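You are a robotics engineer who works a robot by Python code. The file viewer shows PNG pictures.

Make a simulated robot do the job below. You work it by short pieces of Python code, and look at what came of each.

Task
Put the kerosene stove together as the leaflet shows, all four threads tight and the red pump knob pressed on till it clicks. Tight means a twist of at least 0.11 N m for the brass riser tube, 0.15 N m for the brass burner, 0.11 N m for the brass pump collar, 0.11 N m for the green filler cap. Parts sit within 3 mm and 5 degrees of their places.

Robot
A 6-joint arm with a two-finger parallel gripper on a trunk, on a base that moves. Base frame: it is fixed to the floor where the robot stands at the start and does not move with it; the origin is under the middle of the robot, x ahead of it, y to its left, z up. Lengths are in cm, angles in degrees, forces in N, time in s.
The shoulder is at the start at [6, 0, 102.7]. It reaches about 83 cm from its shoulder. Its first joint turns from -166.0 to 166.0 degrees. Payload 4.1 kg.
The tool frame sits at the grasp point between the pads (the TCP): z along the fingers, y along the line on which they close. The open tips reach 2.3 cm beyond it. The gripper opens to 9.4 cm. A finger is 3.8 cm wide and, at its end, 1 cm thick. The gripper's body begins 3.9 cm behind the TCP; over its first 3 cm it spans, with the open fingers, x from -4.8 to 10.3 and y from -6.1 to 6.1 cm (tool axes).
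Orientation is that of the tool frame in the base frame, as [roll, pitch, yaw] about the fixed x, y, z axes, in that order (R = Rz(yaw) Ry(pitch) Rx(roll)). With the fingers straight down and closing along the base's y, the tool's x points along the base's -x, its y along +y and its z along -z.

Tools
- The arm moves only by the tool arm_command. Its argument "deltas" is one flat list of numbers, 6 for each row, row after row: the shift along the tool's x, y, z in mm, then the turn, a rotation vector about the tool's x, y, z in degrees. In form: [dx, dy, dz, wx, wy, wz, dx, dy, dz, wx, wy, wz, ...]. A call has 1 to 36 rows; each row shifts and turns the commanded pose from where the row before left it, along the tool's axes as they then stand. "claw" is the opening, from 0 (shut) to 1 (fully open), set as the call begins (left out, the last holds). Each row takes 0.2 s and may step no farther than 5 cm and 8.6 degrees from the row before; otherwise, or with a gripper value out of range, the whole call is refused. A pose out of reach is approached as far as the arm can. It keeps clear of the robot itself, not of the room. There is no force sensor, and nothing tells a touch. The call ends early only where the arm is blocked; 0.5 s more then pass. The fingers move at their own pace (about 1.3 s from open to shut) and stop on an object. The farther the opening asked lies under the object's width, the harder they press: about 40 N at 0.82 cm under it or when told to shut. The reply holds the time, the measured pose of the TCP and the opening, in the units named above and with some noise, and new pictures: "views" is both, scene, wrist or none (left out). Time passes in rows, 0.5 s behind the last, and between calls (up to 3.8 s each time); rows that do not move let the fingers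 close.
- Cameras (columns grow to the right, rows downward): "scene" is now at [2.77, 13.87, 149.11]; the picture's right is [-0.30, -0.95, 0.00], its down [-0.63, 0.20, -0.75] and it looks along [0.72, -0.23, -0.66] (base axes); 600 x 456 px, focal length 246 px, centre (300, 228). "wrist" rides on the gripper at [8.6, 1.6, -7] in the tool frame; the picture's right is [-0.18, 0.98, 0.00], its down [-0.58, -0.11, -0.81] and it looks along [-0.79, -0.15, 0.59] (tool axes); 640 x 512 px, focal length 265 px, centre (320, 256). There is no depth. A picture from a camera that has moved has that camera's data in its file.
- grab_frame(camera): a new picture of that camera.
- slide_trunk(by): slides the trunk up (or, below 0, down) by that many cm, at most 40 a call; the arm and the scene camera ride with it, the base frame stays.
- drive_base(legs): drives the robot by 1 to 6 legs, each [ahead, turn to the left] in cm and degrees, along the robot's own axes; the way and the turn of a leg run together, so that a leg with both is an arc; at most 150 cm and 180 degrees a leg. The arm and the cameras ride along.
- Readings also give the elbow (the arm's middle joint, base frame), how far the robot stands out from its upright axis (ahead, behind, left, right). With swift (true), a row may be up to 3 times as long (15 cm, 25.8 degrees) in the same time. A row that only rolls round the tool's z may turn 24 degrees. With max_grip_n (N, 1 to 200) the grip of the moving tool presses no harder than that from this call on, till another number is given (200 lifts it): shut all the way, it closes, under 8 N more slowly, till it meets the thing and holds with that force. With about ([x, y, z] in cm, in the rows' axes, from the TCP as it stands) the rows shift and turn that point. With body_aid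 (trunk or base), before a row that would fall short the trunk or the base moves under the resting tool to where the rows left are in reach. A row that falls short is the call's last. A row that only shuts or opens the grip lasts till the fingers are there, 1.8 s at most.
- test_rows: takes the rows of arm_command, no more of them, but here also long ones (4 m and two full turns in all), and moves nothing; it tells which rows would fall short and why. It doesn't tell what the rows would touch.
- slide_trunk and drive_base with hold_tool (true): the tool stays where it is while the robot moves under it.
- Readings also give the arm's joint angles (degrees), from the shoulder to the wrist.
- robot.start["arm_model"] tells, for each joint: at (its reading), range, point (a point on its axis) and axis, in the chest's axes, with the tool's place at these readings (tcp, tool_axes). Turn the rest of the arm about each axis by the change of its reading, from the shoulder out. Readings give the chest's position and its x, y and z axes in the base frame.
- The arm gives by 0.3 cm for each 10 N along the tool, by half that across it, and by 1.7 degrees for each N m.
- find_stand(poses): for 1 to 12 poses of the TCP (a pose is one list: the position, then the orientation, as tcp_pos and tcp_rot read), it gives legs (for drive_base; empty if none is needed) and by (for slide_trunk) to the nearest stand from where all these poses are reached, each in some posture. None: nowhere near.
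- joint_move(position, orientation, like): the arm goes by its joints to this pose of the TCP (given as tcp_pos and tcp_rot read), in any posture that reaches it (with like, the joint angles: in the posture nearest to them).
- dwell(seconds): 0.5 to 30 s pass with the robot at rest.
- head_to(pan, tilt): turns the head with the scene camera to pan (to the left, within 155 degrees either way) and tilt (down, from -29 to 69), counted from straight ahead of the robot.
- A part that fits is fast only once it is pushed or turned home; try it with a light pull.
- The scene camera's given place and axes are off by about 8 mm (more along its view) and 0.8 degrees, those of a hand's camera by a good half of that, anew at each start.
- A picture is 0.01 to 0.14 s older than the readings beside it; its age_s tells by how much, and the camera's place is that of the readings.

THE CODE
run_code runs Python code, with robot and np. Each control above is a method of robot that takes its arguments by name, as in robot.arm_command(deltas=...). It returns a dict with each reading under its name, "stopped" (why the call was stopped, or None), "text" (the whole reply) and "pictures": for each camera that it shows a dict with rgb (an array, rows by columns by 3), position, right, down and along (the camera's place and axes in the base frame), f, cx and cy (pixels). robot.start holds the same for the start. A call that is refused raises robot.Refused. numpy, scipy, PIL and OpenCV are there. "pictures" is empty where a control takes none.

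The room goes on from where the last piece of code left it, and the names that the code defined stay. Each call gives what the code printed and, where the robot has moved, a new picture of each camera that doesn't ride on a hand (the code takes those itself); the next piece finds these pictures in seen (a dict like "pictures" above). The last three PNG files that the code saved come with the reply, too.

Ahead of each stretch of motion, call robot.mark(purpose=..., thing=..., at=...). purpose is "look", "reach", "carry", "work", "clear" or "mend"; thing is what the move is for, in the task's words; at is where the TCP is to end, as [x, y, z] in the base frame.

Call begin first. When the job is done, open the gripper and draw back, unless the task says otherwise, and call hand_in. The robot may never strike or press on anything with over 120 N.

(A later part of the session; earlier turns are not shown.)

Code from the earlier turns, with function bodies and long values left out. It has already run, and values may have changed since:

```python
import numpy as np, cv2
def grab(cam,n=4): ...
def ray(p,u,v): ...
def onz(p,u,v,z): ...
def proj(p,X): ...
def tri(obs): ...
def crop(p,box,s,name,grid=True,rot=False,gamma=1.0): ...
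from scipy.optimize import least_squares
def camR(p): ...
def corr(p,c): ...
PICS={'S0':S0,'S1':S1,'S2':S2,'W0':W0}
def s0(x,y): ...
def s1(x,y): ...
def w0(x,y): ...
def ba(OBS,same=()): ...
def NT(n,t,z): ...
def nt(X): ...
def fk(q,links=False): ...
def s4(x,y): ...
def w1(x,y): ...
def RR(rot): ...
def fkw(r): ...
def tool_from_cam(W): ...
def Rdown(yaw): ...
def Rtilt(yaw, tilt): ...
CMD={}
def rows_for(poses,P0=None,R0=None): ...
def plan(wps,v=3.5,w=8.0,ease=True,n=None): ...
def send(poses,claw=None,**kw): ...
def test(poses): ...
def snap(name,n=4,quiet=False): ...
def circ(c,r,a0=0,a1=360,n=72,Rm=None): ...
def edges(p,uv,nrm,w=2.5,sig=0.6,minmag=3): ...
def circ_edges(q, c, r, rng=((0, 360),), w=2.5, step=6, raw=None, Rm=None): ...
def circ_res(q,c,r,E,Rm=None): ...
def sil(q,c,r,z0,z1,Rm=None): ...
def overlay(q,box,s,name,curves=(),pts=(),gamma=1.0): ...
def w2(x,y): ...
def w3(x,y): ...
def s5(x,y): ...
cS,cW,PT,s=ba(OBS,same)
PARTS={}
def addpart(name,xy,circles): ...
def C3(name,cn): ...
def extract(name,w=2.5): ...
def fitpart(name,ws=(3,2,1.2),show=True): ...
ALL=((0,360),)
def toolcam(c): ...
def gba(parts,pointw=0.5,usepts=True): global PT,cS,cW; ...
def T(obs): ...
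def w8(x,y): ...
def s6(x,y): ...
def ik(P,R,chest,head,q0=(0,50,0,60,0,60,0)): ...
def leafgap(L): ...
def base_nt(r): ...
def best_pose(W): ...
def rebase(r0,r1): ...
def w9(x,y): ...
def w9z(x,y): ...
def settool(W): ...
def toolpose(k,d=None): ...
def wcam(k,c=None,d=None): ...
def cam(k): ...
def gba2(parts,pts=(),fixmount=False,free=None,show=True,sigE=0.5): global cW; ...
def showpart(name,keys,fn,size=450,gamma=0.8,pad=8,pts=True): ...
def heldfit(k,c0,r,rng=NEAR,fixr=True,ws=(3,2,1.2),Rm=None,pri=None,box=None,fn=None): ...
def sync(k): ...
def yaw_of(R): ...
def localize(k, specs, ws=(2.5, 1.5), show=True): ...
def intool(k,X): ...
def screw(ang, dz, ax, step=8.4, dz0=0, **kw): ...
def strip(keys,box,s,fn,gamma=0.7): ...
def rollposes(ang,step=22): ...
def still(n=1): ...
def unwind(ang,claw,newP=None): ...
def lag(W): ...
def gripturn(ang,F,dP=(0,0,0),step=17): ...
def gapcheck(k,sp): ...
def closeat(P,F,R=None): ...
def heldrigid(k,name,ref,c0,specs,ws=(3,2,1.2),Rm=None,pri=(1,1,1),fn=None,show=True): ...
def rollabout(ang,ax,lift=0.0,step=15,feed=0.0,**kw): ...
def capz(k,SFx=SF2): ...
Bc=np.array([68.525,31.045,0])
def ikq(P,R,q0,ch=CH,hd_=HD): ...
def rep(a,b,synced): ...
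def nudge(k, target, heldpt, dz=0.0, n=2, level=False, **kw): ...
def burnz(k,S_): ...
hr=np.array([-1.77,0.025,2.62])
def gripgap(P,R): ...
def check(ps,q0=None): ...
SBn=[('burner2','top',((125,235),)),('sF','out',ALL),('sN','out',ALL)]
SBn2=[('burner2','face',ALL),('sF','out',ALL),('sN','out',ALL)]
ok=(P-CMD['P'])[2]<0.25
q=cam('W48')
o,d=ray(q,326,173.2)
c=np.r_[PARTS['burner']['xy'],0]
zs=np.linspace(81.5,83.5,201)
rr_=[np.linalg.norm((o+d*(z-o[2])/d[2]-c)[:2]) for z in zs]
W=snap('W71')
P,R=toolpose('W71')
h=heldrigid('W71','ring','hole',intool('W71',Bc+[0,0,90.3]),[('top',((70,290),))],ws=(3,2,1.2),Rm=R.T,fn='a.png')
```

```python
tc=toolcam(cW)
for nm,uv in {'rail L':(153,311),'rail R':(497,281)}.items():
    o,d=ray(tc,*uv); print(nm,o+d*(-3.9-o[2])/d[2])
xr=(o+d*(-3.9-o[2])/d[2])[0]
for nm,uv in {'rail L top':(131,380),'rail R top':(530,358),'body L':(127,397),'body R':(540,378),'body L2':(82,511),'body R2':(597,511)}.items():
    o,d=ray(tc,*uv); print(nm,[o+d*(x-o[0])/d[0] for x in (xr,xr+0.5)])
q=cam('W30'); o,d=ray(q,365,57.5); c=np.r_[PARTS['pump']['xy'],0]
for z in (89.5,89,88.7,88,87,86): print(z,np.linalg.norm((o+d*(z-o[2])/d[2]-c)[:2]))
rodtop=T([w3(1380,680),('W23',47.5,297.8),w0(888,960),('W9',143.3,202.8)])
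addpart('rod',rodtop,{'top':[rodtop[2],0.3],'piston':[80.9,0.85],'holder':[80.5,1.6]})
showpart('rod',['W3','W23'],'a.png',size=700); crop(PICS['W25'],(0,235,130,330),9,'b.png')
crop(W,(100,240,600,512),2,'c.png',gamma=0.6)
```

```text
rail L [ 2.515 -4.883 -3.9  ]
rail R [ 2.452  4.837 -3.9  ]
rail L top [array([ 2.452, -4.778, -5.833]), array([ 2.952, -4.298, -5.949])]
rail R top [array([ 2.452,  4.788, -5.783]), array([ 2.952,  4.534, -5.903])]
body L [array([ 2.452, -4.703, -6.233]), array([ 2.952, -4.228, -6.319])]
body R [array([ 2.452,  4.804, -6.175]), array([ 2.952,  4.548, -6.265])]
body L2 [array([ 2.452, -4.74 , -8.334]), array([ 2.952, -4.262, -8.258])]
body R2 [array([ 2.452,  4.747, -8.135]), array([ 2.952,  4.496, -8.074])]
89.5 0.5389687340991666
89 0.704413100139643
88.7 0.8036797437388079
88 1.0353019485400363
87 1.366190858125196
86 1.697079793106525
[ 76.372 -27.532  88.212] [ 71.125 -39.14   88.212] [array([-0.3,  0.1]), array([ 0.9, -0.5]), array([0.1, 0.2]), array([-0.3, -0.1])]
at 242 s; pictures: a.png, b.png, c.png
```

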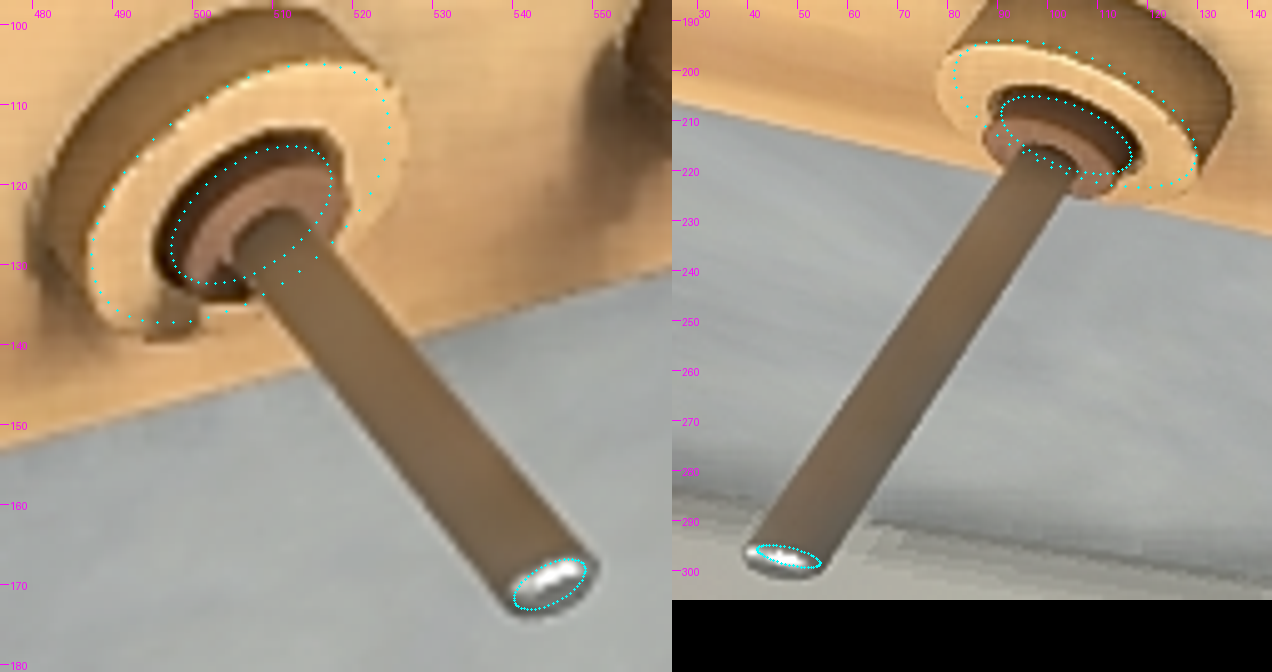

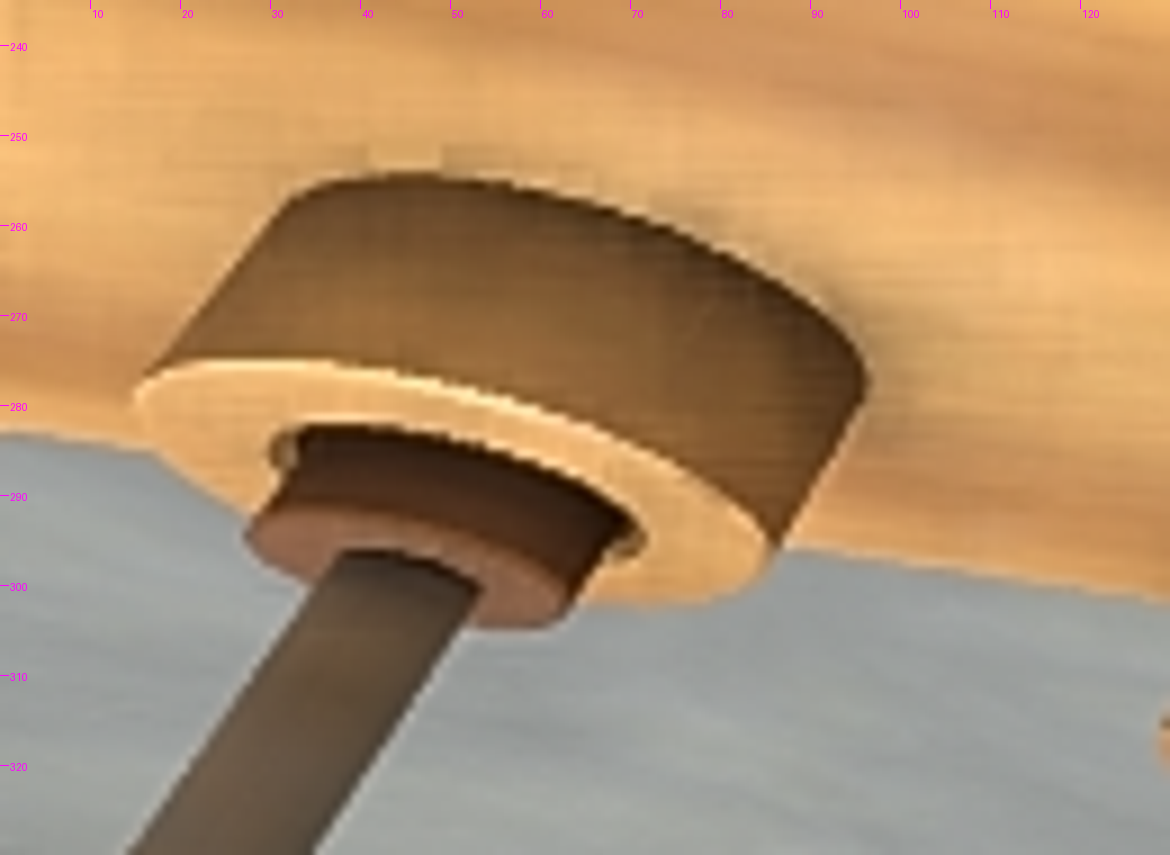

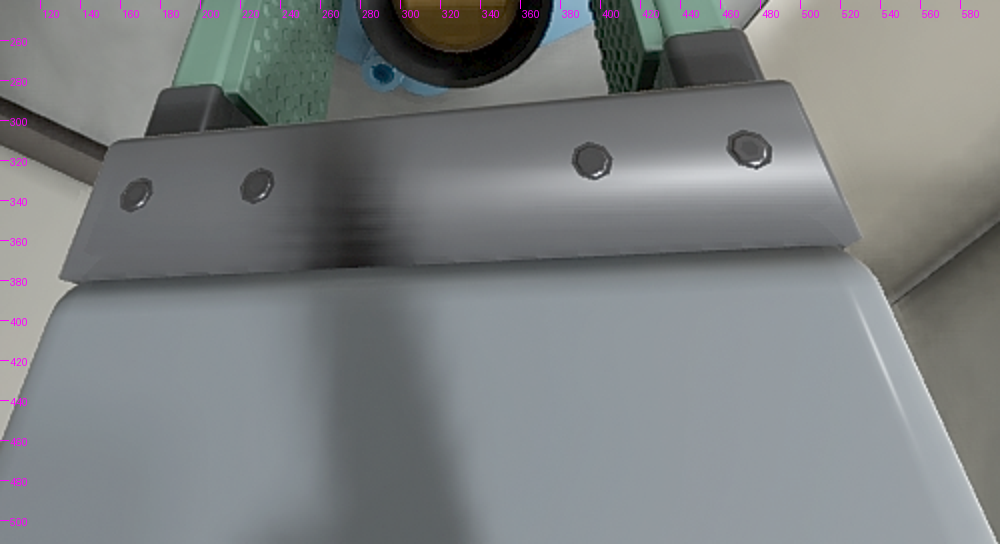

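```python
Rd=Rtilt(192,-13); Oc=np.r_[rodtop[:2],0]
robot.mark(purpose='reach',thing='pump rod',at=list(Oc+[0,0,89.2]))
CMD['P']=CMD['P']+[0,0.03,0.04]
ps=plan([(CMD['P']+[0,0,5],None),(NT(72,10,102),Rtilt(290,20)),(NT(71,-15,103),Rtilt(240,4)),(NT(71,-36,101),Rtilt(205,-9)),(Oc+[0,0,97.5],Rd)],v=4.3); test(ps); check(ps)
r=send(ps[:3]); r=send(ps[3:],claw=0.3); W=snap('W72')
crop(W,(0,0,640,330),2,'a.png')
```

```text
every row is in reach
ik err 0.0 arm gap 12.5 hand gap 8.7 min elbow 48.0 max J6 78.0 min J5 56.0 end q [ 34.  67.  48.   9.  56. -42.] rows 20
W72 cmd [ 76.372 -27.532  97.5  ] q [34.1, 66.4, 0.0, 47.6, 9.6, 55.8, -41.9] open 2.86 chest [10.12, -2.87, 115.97] [-59.0, 0.0] t 247.1
  cam-cmd [ 0.065  0.062 -0.024] [ 0.07  -0.27  -0.023]  tcp-cmd [ 0.048 -0.038  0.08 ] [ 0.157 -0.273 -0.077]  fk-cmd [-0.013 -0.12   0.031] [ 0.032 -0.188 -0.013]
at 247 s; pictures: scene, a.png
```

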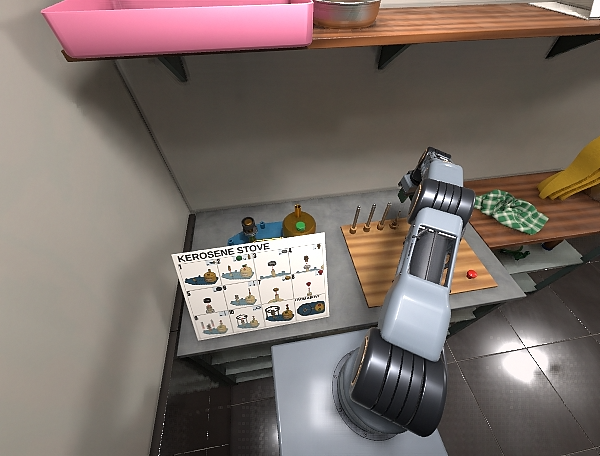

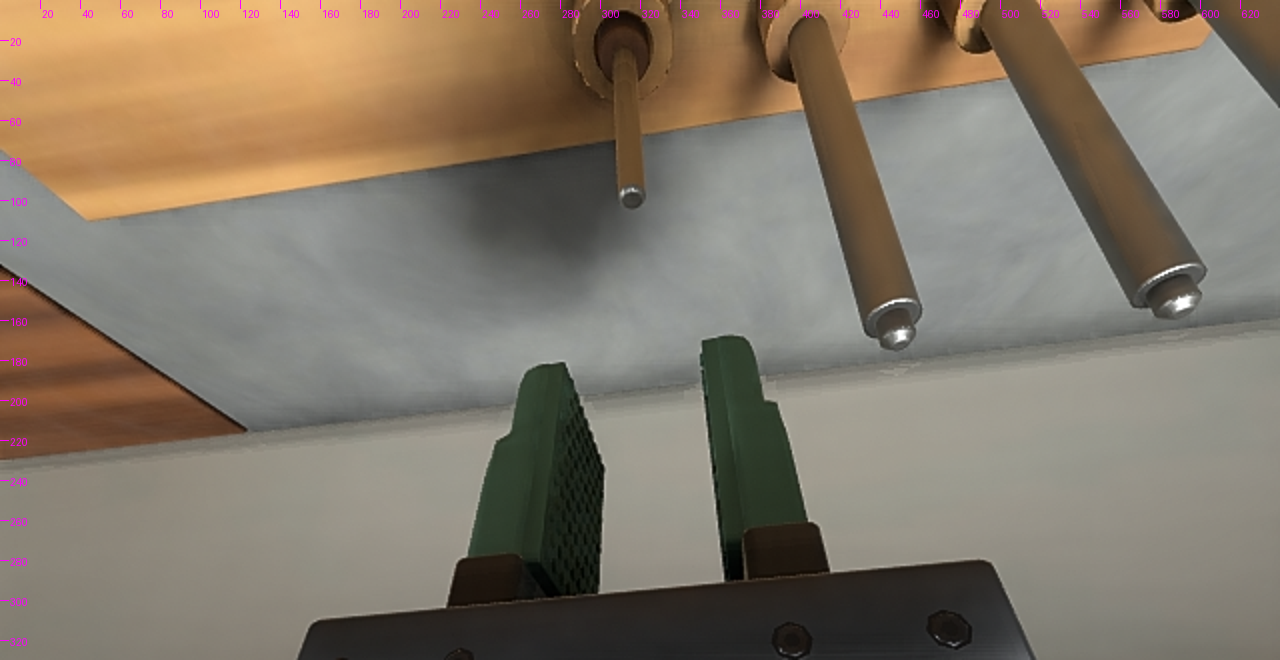

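```python
rodtop=T([w3(1380,680),('W23',47.5,297.8),('W9',143.3,202.8),('W72',316,99.2)])
l3=T([('W72',449.2,169),('W9',162.3,222.5)]); l2=T([('W72',589.5,151.5),('W9',196.8,218.3)]); l1=T([('W9',233,213.3),('W8',385,194.3),w2(1232,1003)])
addpart('rod',rodtop,{'piston':[81.3,0.85]}); addpart('rodh',rodtop,{'holder':[80.65,1.7]})
PARTS['rod']['spec']=[(k,'piston',((-80,80),)) for k in('W3','W23','W25','W72')]+[(k,'piston',((80,130),(230,280))) for k in('W23','W25')]
PARTS['rodh']['spec']=[(k,'holder',((-80,80),)) for k in('W3','W23','W25','W39','W24')]
fitpart('rod',ws=(2.5,1.5)); fitpart('rodh',ws=(3,2,1.5))
showpart(['rod','rodh'],[['W3','W23','W25','W72'],['W3','W23','W25','W39']],'a.png',size=380)
print(Rd.T@(l3-np.r_[rodtop[:2],89.2]))
```

```text
[ 76.388 -27.525  88.229] [ 71.141 -39.136  88.229] [array([-0.2,  0.4]), array([ 0.9, -0.1]), array([-0.2,  0.1]), array([ 0.1, -0.6])]
[ 75.445 -21.519  94.146] [ 71.15  -33.056  94.146] [array([ 0.6, -3.1]), array([0. , 0.9])]
[ 74.497 -15.6    94.188] [ 71.14  -27.062  94.188] [array([ 0.6, -1.9]), array([0. , 0.5])]
[73.515 -9.771 94.221] [ 71.081 -21.151  94.221] [array([-0.8,  0.5]), array([1.2, 0.3]), array([-0.6, -0.7])]
rod [ 76.359 -27.552] {'piston': [81.367, 0.86]} med px 0.223
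rodh [ 76.378 -27.549] {'holder': [80.698, 1.699]} med px 0.248
[-1.431  6.071 -4.746]
at 247 s; pictures: a.png
```

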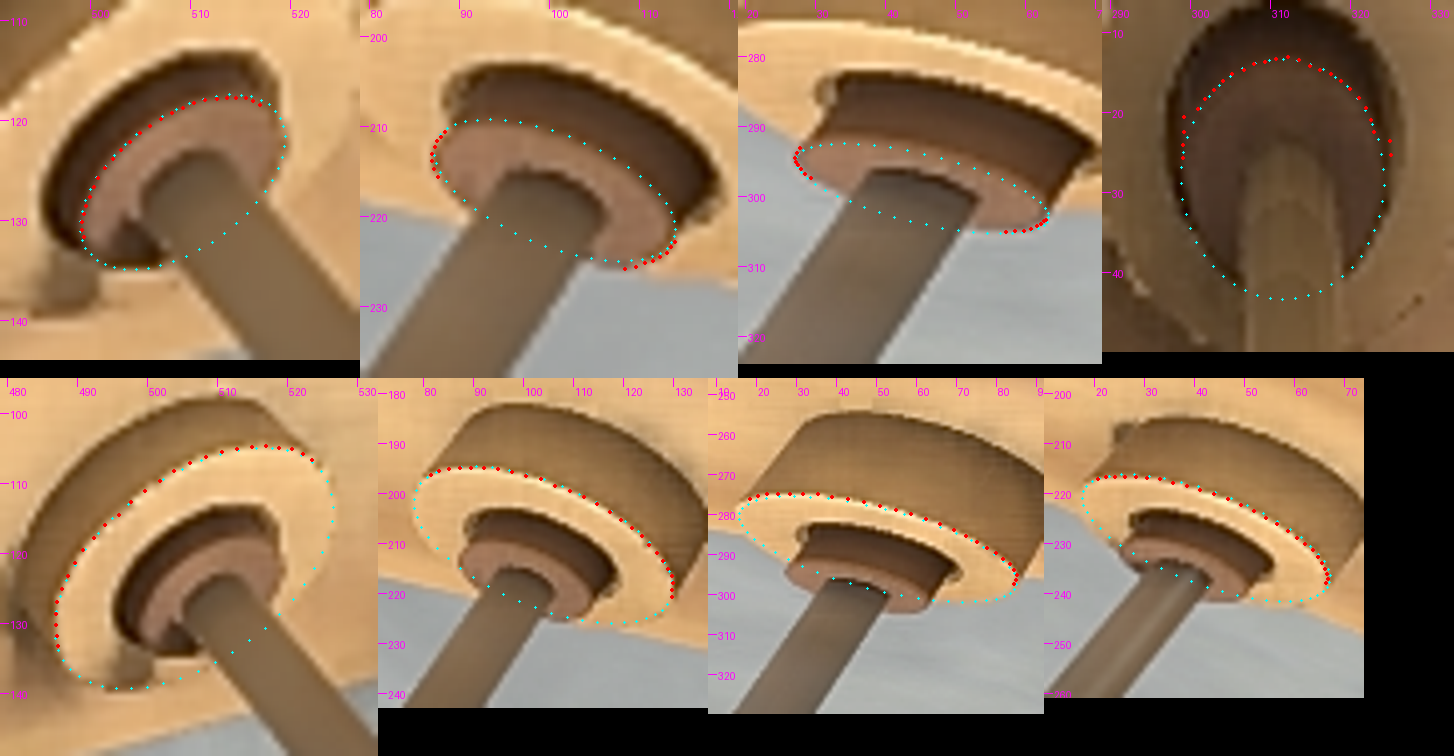

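```python
Oc=np.array([76.37,-27.54,0]); P,R=toolpose('W72'); CMD['P']=CMD['P']+0.6*(P-CMD['P'])
r=send(plan([(Oc+[0,-0.05,89.15],None)],v=2.0)); W=snap('W73')
SO=[('rodh','holder',((-80,80),)),('rod','piston',((-80,80),))]
localize('W73',SO,ws=(3,2,1.2)); print(intool('W73',Oc+[0,0,88.2]))
overlay(cam('W73'),(250,40,530,300),4,'a.png',[circ(*C3('rod','piston')),circ(Oc+[0,0,88.2],0.39)])
```

```text
W73 cmd [ 76.37 -27.59  89.15] q [34.1, 76.2, 0.0, 43.4, 10.4, 50.1, -43.3] open 2.86 chest [10.13, -2.88, 115.97] [-59.0, 0.0] t 248.9
  cam-cmd [ 0.048  0.071 -0.09 ] [-0.068 -0.299  0.158]  tcp-cmd [ 0.11 -0.01  0.05] [ 0.062 -0.293 -0.   ]  fk-cmd [ 0.012 -0.067  0.038] [-0.044 -0.374  0.107]
W73 d [ 0.001 -0.    -0.    -0.014  0.03  -0.034] med px 0.14 tool [ 76.413 -27.562  89.116] tool-cmd [ 0.043  0.028 -0.034] [-0.036 -0.313  0.116]
[0.247 0.033 0.882]
at 249 s; pictures: scene, a.png
```

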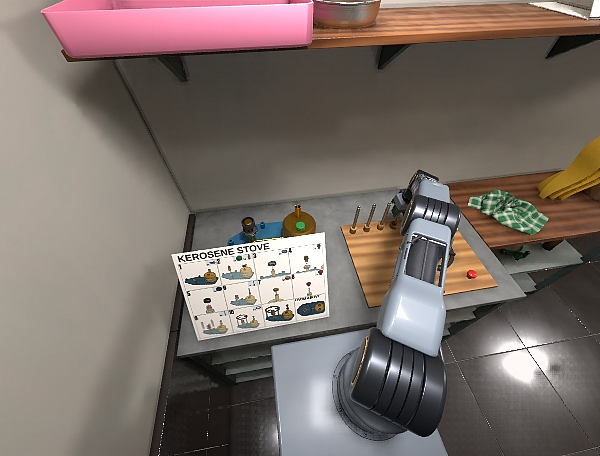

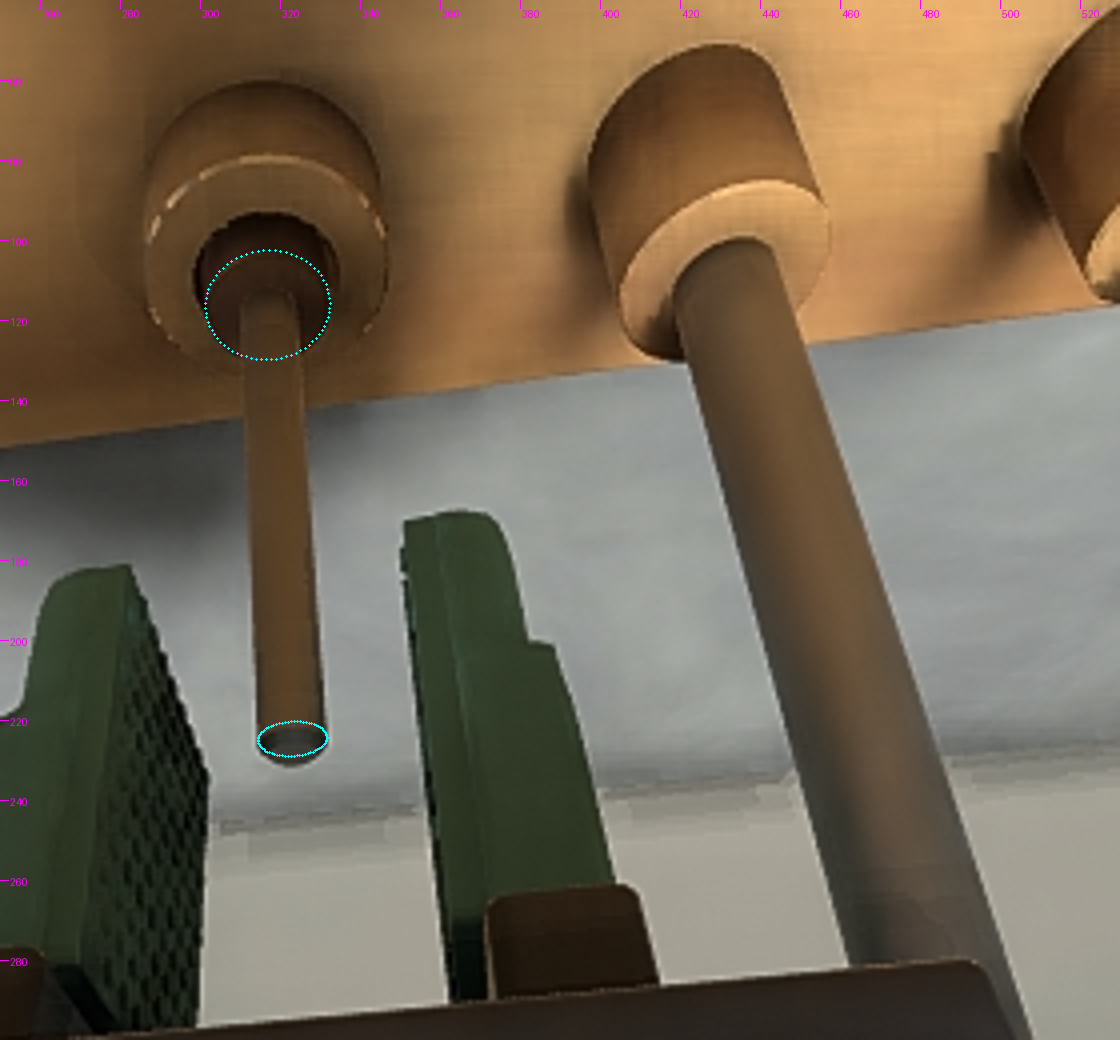

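```python
r=send(still(),claw=0,max_grip_n=25); W=snap('W74'); localize('W74',SO[:1]); Rm=toolpose('W74')[1].T
c0=intool('W74',C3('rod','piston')[0]); print(c0)
robot.mark(purpose='carry',thing='pump rod',at=[74.4,13,98.3])
Pc=np.r_[PARTS['pump']['xy'],0]; Rd2=Rtilt(200,-13)
ps=plan([(CMD['P']+[0,0,3],None)],v=1.2,ease=False)
P0=CMD['P'].copy(); CMD['P']=ps[-1][0]
ps+=plan([(P0+[0,0,11],None),(NT(71.5,-33,107),Rtilt(194,-13)),(NT(74.5,-8,108),Rtilt(198,-13)),(Pc+[0,0,106.3],Rd2)],v=4.0); CMD['P']=P0
test(ps); check(ps)
r=send(ps); W=snap('W75')
crop(W,(0,0,640,330),2,'a.png'); strip(['W73','W74','W75'],(280,50,370,240),5,'b.png')
```

```text
W74 cmd [ 76.37 -27.59  89.15] q [34.1, 76.3, 0.0, 43.2, 10.4, 50.2, -43.3] open 0.64 chest [10.13, -2.88, 115.97] [-59.0, 0.0] t 250.2
  cam-cmd [ 0.058  0.053 -0.11 ] [-0.044 -0.299  0.159]  tcp-cmd [ 0.13 -0.03  0.03] [ 0.062 -0.293 -0.   ]  fk-cmd [ 0.041 -0.077  0.038] [-0.037 -0.379  0.123]
W74 d [-0.     0.003  0.    -0.045 -0.004 -0.028] med px 0.1 tool [ 76.401 -27.612  89.108] tool-cmd [ 0.031 -0.022 -0.042] [-0.022 -0.311  0.12 ]
[1.809 0.079 7.527]
every row is in reach
ik err 0.0 arm gap 24.9 hand gap 9.3 min elbow 44.0 max J6 43.0 min J5 50.0 end q [-5. 45. 72.  2. 50. -7.] rows 18
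W75 cmd [ 74.399  12.994 106.3  ] q [-5.0, 44.9, 0.0, 72.2, 1.9, 49.9, -7.1] open 0.64 chest [10.14, -2.86, 115.97] [-59.0, 0.0] t 254.2
  cam-cmd [ 0.025  0.121 -0.355] [ 0.104 -0.021 -0.017]  tcp-cmd [ 0.161  0.006 -0.2  ] [ 0.126 -0.061  0.023]  fk-cmd [ 0.021 -0.049 -0.144] [ 0.103 -0.05  -0.064]
at 254 s; pictures: scene, a.png, b.png
```

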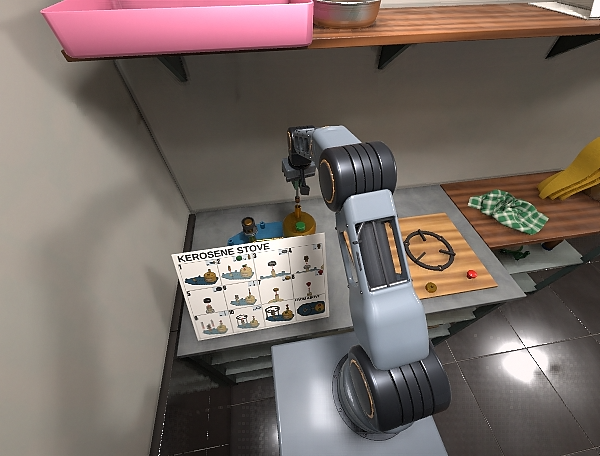

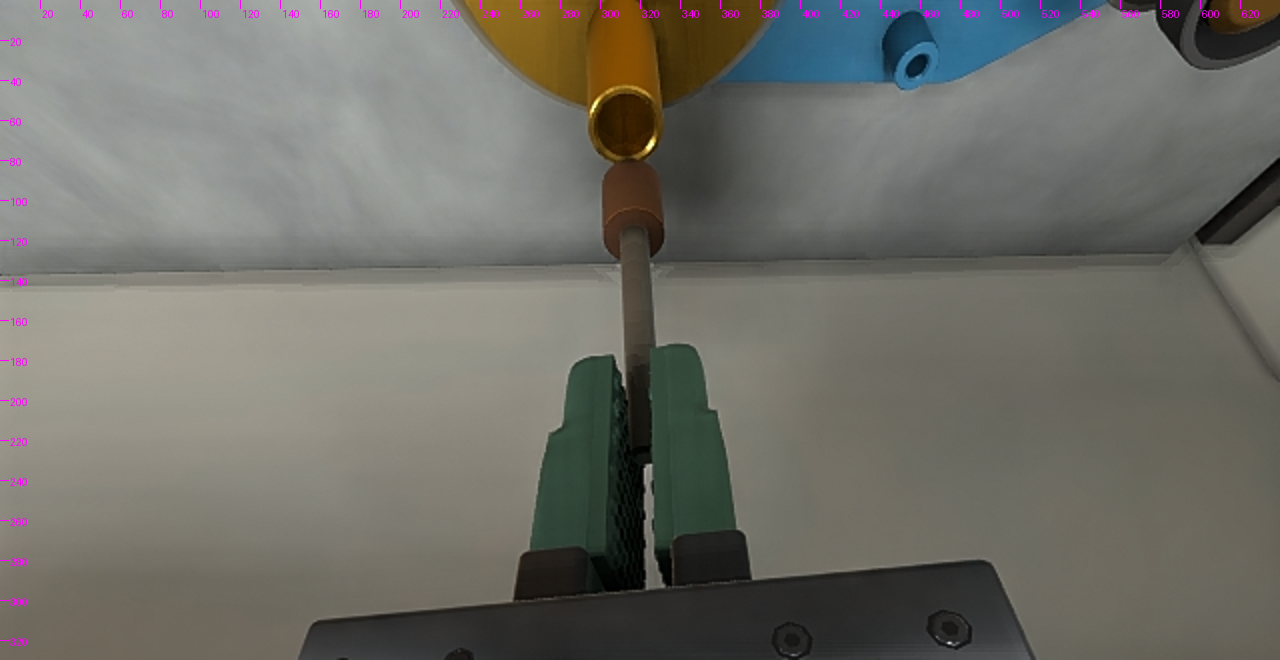

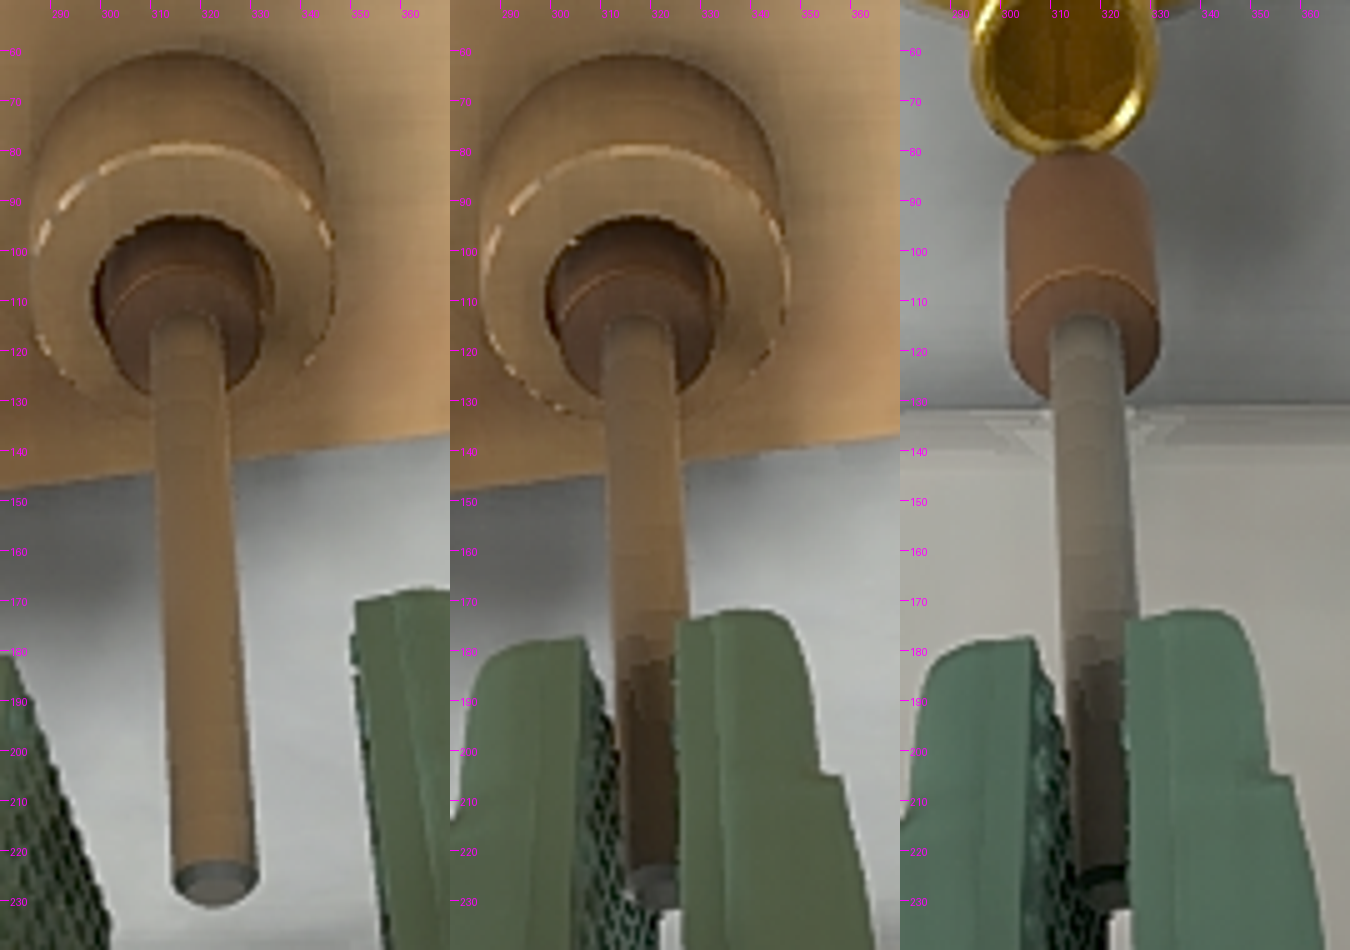

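```python
c1=heldrigid('W75','rod','piston',c0,[('piston',((60,130),(230,300)))],Rm=Rm,pri=(0.03,0.2,0.03),ws=(2,1.2))
hp=c1-Rm[:,2]*2.05; print(hp)
SP=[('pump','out',((80,280),)),('pump','in',((-70,70),)),('sF','out',ALL)]
localize('W75',SP); P,R=toolpose('W75')
r=nudge('W75',Pc,hp,dz=94.0-(P+R@hp)[2],n=4); W=snap('W76')
SP2=[('pump','out',((60,110),(250,300))),('pump','in',((-60,60),)),('sF','out',ALL)]
localize('W76',SP2); P,R=toolpose('W76'); print(P+R@hp,Pc)
overlay(cam('W76'),(270,30,370,150),7,'a.png',[circ(*C3('pump','out')),circ(*C3('pump','in')),circ(P+R@hp,0.82)])
```

```text
W75 rod in tool [1.787 0.024 7.519] sd [0.024 0.008 0.034] med 0.14
[2.258 0.027 9.514]
W75 d [-0.016  0.023  0.03   0.046  0.035  0.04 ] med px 0.2 tool [ 74.514  13.055 106.107] tool-cmd [ 0.115  0.061 -0.193] [ 0.092 -0.012  0.011]
nudge [-0.051 -0.082 -2.329]
W76 cmd [ 74.348  12.912 103.971] q [-4.9, 46.3, 0.0, 73.9, 2.1, 46.9, -7.5] open 0.64 chest [10.15, -2.87, 115.97] [-59.0, 0.0] t 255.4
  cam-cmd [-0.22   0.085 -0.125] [ 0.25   0.059 -0.016]  tcp-cmd [-0.048 -0.002 -0.171] [ 0.217 -0.027  0.045]  fk-cmd [-0.153 -0.116 -0.128] [0.121 0.054 0.038]
W76 d [-0.009 -0.008 -0.003  0.095 -0.009  0.045] med px 0.17 tool [ 74.303  12.892 103.874] tool-cmd [-0.045 -0.02  -0.097] [0.209 0.033 0.005]
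[74.232 12.933 94.097] [74.399 12.994  0.   ]
at 255 s; pictures: scene, a.png
```

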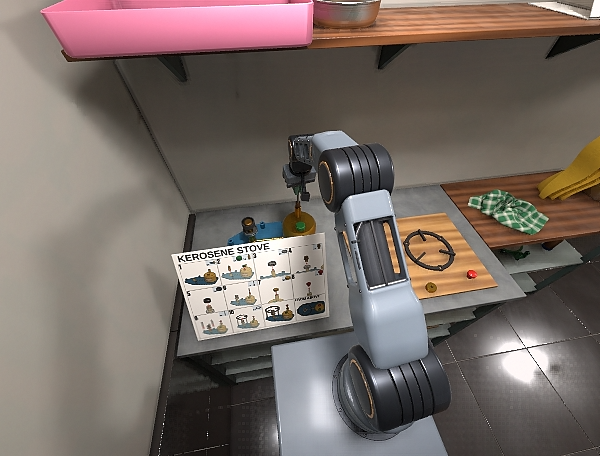

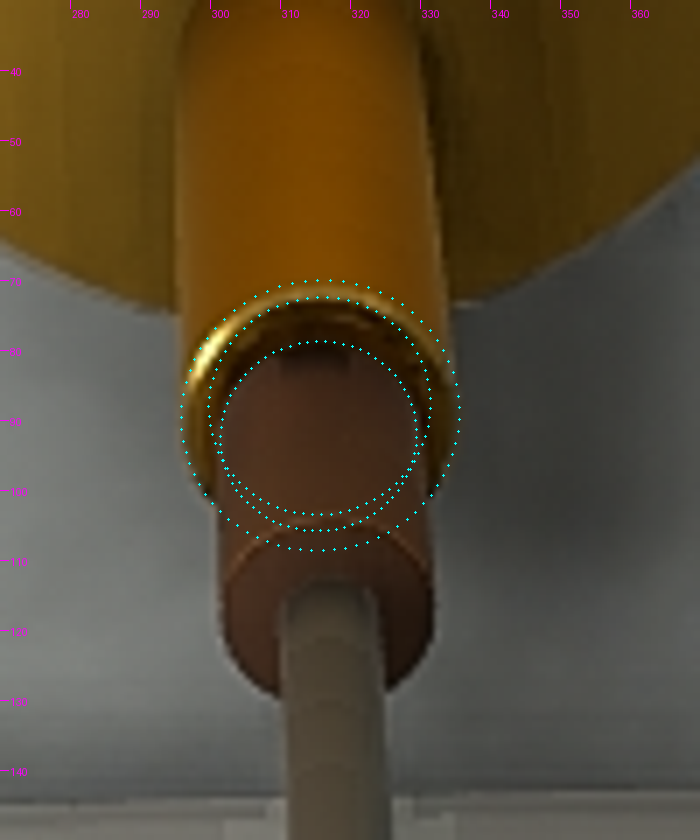

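```python
addpart('tank',[71.1,12.5],{'top':[88.76,5.9]})
tk=[onz(cam('W30'),u,v,88.76) for u,v in((191,60),(487,60),(232,185),(425,185))]
f=least_squares(lambda x:[np.hypot(p[0]-x[0],p[1]-x[1])-x[2] for p in tk],[71,12.5,6]).x; print(f)
addpart('tank',f,{'top':[88.76,f[2]]})
showpart(['pump','tank'],[['W26','W30','W31','W75'],['W26','W75']],'a.png',size=400,pts=False)
strip(['W75','W76'],(285,30,345,100),10,'b.png')
```

```text
[71.17  12.687  5.553]
at 255 s; pictures: a.png, b.png
```

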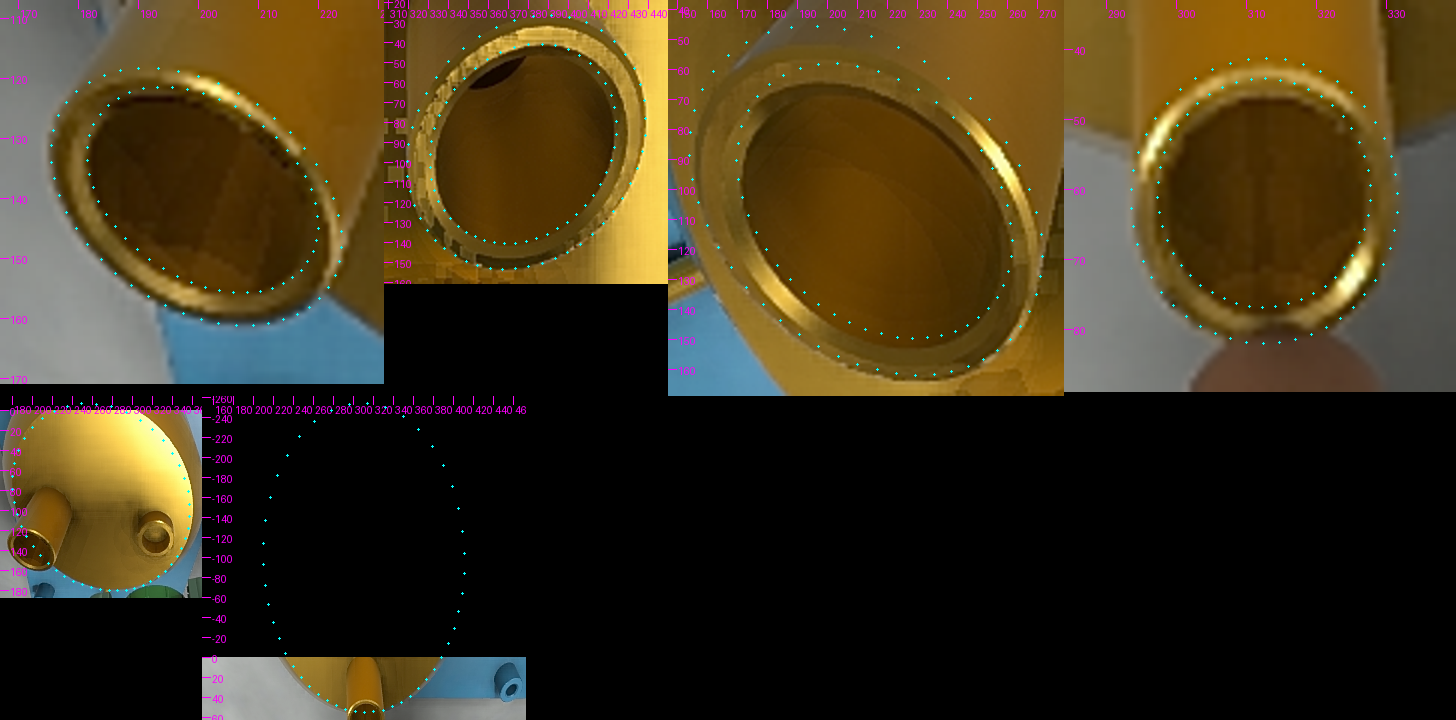

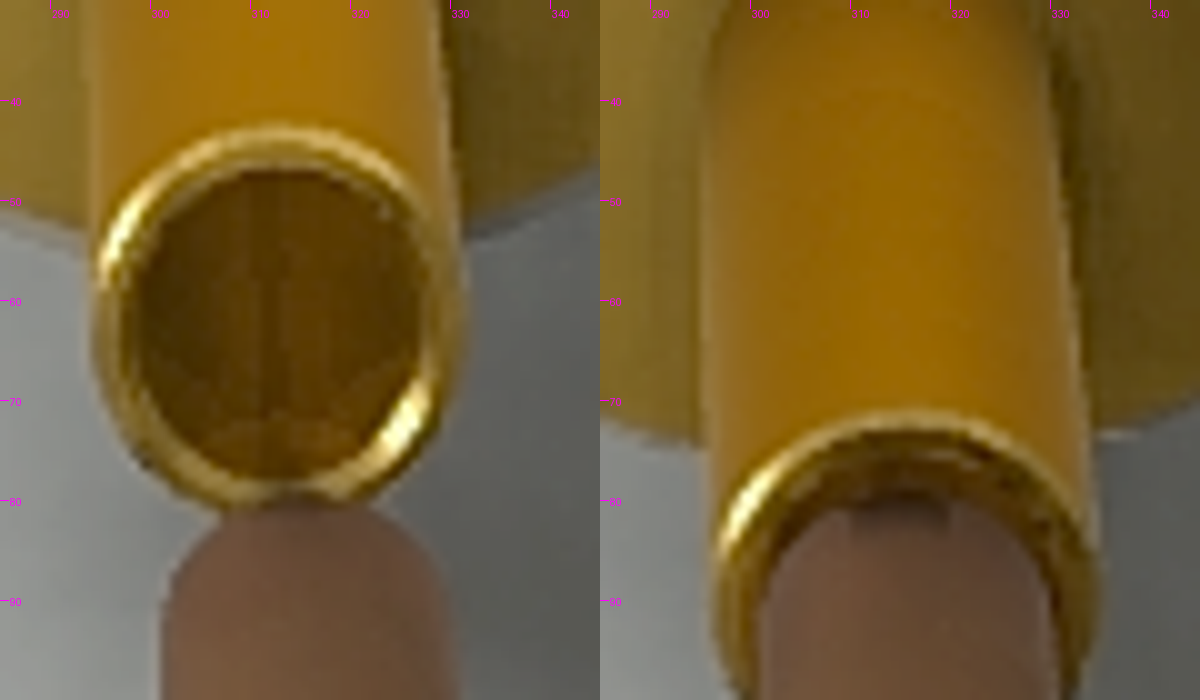

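```python
addpart('pump',PARTS['pump']['xy'],{'out':[93.6,1.19],'in':[93.58,0.94]})
PARTS['pump']['spec']=[(k,'in',((100,260),)) for k in('W26','W27','W29','W30','W31','W32','W75')]+[(k,'out',((110,250),)) for k in('W26','W27','W29','W31')]+[('W75','out',((70,150),(210,290)))]
PARTS['tank']['spec']=[('W26','top',((40,120),(240,320))),('W30','top',((70,130),(230,290))),('W32','top',((70,130),(230,290))),('W29','top',((70,130),(230,290))),('W27','top',((70,130),(230,290))),('W31','top',((70,130),(230,290)))]
PARTS['sF']['spec']+=[('W75','out',ALL),('W67','out',ALL)]; PARTS['sN']['spec']+=[('W30','out',ALL),('W32','out',ALL),('W29','out',((-80,80),)),('W31','out',((-80,80),))]
for k in('W75','W76','W29','W30','W31','W32'): PICS[k]['d']=np.zeros(6)
ST=['boss','sL','sN','sF','fill','pump','tank']
fitpart('pump',ws=(3,2)); fitpart('tank',ws=(3,2))
for w in (2,1.3):
    for n in ST: extract(n,w)
    gba2(ST,fixmount=True,show=(w<2))
showpart(['pump'],[['W26','W30','W31','W75']],'a.png',size=400)
```

```text
pump [74.383 12.98 ] {'out': [93.598, 1.196], 'in': [93.726, 0.889]} med px 0.645
tank [71.1   12.538] {'top': [88.747, 5.632]} med px 0.259
cW [ 0.027  0.189  0.113 -0.232  0.115 -0.458] sd [0.001 0.001 0.001 0.001 0.001 0.001] cam in tool [ 8.959  1.477 -7.343] finger [1.87  2.314 0.076] rms 0.411
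{'W10': [0.01, 0.01, 0.01, -0.06, 0.05, 0.01], 'W11': [-0.0, 0.0, 0.0, -0.04, -0.03, 0.02], 'W12': [0.01, 0.0, 0.01, -0.05, -0.02, 0.07], 'W15': [0.0, 0.0, -0.0, -0.0, 0.0, 0.0], 'W16': [-0.0, 0.0, 0.01, 0.05, -0.01, 0.02], 'W17': [0.0, 0.0, 0.01, -0.02, -0.0, 0.0], 'W19': [-0.0, -0.01, -0.03, 0.04, 0.03, 0.05], 'W20': [0.01, -0.0, 0.0, 0.02, 0.0, -0.06], 'W21': [0.0, 0.01, 0.0, -0.03, -0.02, -0.07], 'W26': [-0.01, -0.0, -0.01, -0.0, 0.02, -0.03], 'W27': [-0.0, -0.01, -0.02, -0.03, -0.0, 0.0], 'W29': [0.01, -0.01, -0.02, 0.01, -0.02, -0.04], 'W30': [-0.02, -0.01, 0.01, -0.01, -0.02, -0.04], 'W31': [-0.0, -0.0, -0.01, 0.05, 0.01, -0.0], 'W32': [0.01, 0.03, 0.02, 0.01, -0.01, -0.05], 'W67': [0.0, -0.01, 0.0, 0.05, 0.01, 0.05], 'W75': [-0.0, 0.02, 0.02, 0.01, 0.01, 0.08], 'W9': [0.0, -0.0, -0.02, 0.02, -0.01, 0.0]}
boss [68.528 31.047] {'top': [81.339, 1.479], 'stud': [82.399, 0.408]}
sL [67.35 39.45] {'out': [82.126, 0.997]}
sN [61.806 25.811] {'out': [82.126, 0.987]}
sF [76.412 27.878] {'out': [82.069, 0.977]}
fill [67.827 12.071] {'in': [90.145, 0.895], 'base': [88.794, 1.175]}
pump [74.389 12.976] {'out': [93.459, 1.27], 'in': [93.692, 0.896]}
tank [71.102 12.524] {'top': [88.744, 5.622]}
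at 255 s; pictures: a.png
```

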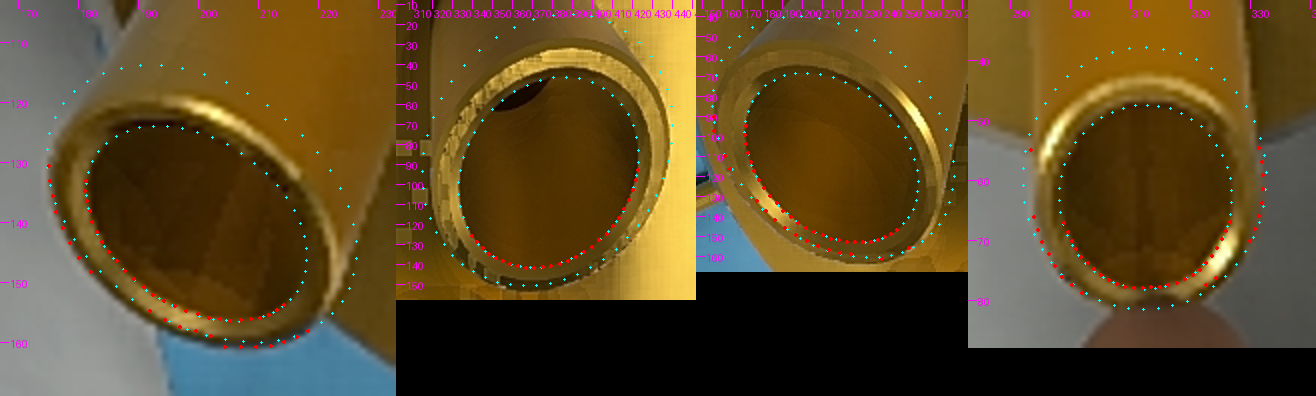

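```python
def fitz(k,name,cn,xy,z,r,rng,w=2):
    q=cam(k)
    for ww in (w,1.2):
        E=circ_edges(q,np.r_[xy,z],r,rng,w=ww,raw=PICS[k]); s=least_squares(lambda x: np.r_[circ_res(q,np.r_[xy,x[0]],x[1],E)/0.3,(x[1]-r)/0.03],[z,r],loss='soft_l1'); z,r=s.x
    if name not in PARTS: addpart(name,xy,{})
    PARTS[name]['c'][cn]=[z,r]; print(name,cn,round(z,3),round(r,3))
Pc=np.r_[PARTS['pump']['xy'],0]
fitz('W75','pump2','rim',Pc[:2],93.68,1.17,((-65,65),),w=1.3); fitz('W75','tank2','far',PARTS['tank']['xy'],88.74,5.62,((125,160),(200,235)))
SP2=[('pump2','rim',((-65,65),)),('tank2','far',((125,160),(200,235))),('sF','out',ALL)]
localize('W76',SP2); P,R=toolpose('W76'); print(P+R@hp,Pc)
r=nudge('W76',Pc,hp,dz=-0.12); W=snap('W77'); localize('W77',SP2); P,R=toolpose('W77'); print(P+R@hp,Pc)
overlay(cam('W77'),(280,40,360,140),8,'a.png',[circ(*C3('pump2','rim')),circ(*C3('tank2','far'),n=200),circ(P+R@hp,0.82)])
```

```text
pump2 rim 93.7 1.162
tank2 far 88.773 5.648
W76 d [ 0.005 -0.037 -0.031  0.074  0.029 -0.004] med px 0.21 tool [ 74.282  12.931 103.826] tool-cmd [-0.066  0.018 -0.145] [ 0.223  0.003 -0.024]
[74.215 12.974 94.048] [74.389 12.976  0.   ]
nudge [ 0.174  0.002 -0.12 ]
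W77 cmd [ 74.522  12.914 103.851] q [-4.9, 46.8, 0.0, 73.2, 2.1, 47.0, -7.5] open 0.64 chest [10.15, -2.86, 115.97] [-59.0, 0.0] t 256.1
  cam-cmd [-0.159  0.075 -0.205] [ 0.181 -0.013  0.028]  tcp-cmd [-0.072 -0.054 -0.211] [0.183 0.067 0.045]  fk-cmd [-0.09  -0.051 -0.106] [ 0.142 -0.049  0.041]
W77 d [ 0.012 -0.034 -0.033  0.016  0.042 -0.031] med px 0.24 tool [ 74.431  12.946 103.646] tool-cmd [-0.091  0.032 -0.205] [ 0.185 -0.038  0.001]
[74.371 12.983 93.868] [74.389 12.976  0.   ]
at 256 s; pictures: scene, a.png
```

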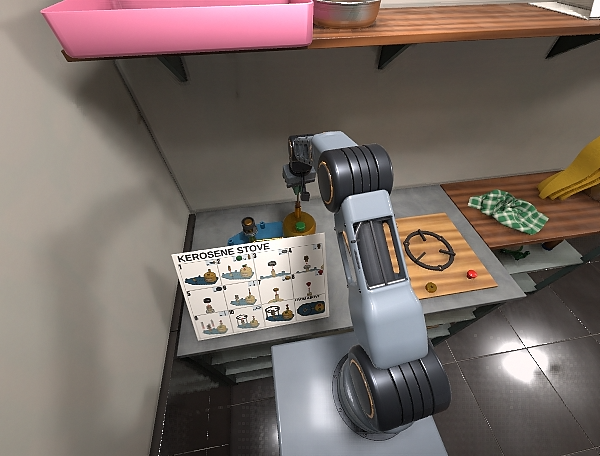

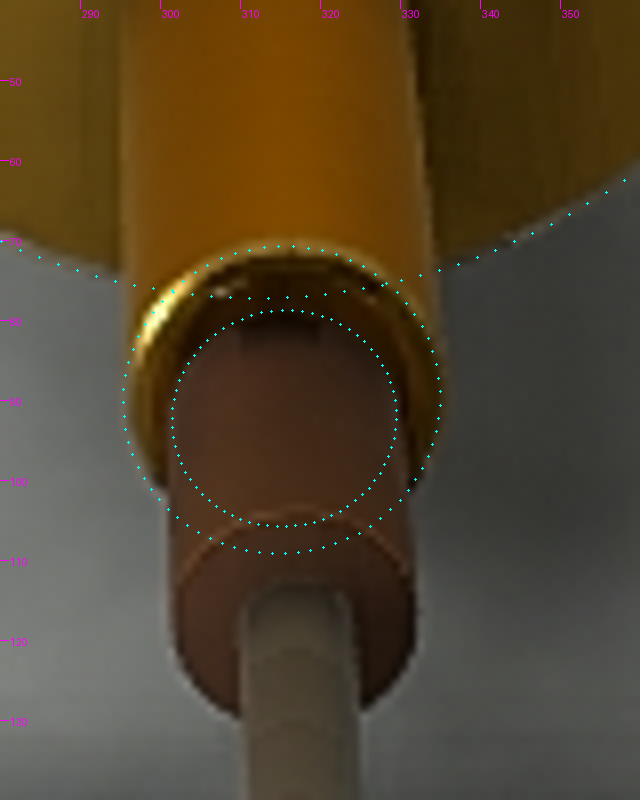

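```python
robot.mark(purpose='work',thing='pump rod',at=[74.4,13,98.2])
r=nudge('W77',Pc,hp,dz=-0.9,n=4); W=snap('W78'); localize('W78',SP2); P,R=toolpose('W78'); print(P+R@hp,Pc)
strip(['W77','W78'],(280,50,360,240),5,'a.png')
```

```text
nudge [ 0.018 -0.007 -0.9  ]
W78 cmd [ 74.54   12.907 102.951] q [-4.9, 47.5, 0.0, 73.4, 2.2, 46.2, -7.5] open 0.64 chest [10.14, -2.87, 115.97] [-59.0, 0.0] t 257.1
  cam-cmd [-0.234  0.16  -0.072] [0.211 0.032 0.117]  tcp-cmd [-0.08   0.003 -0.021] [ 0.217 -0.027  0.045]  fk-cmd [-0.142 -0.044 -0.007] [ 0.187  0.062 -0.035]
W78 d [ 0.007 -0.048 -0.048  0.096  0.032 -0.034] med px 0.22 tool [ 74.484  12.979 102.884] tool-cmd [-0.056  0.071 -0.067] [ 0.214 -0.022  0.024]
[74.421 13.02  93.106] [74.389 12.976  0.   ]
at 257 s; pictures: scene, a.png
```

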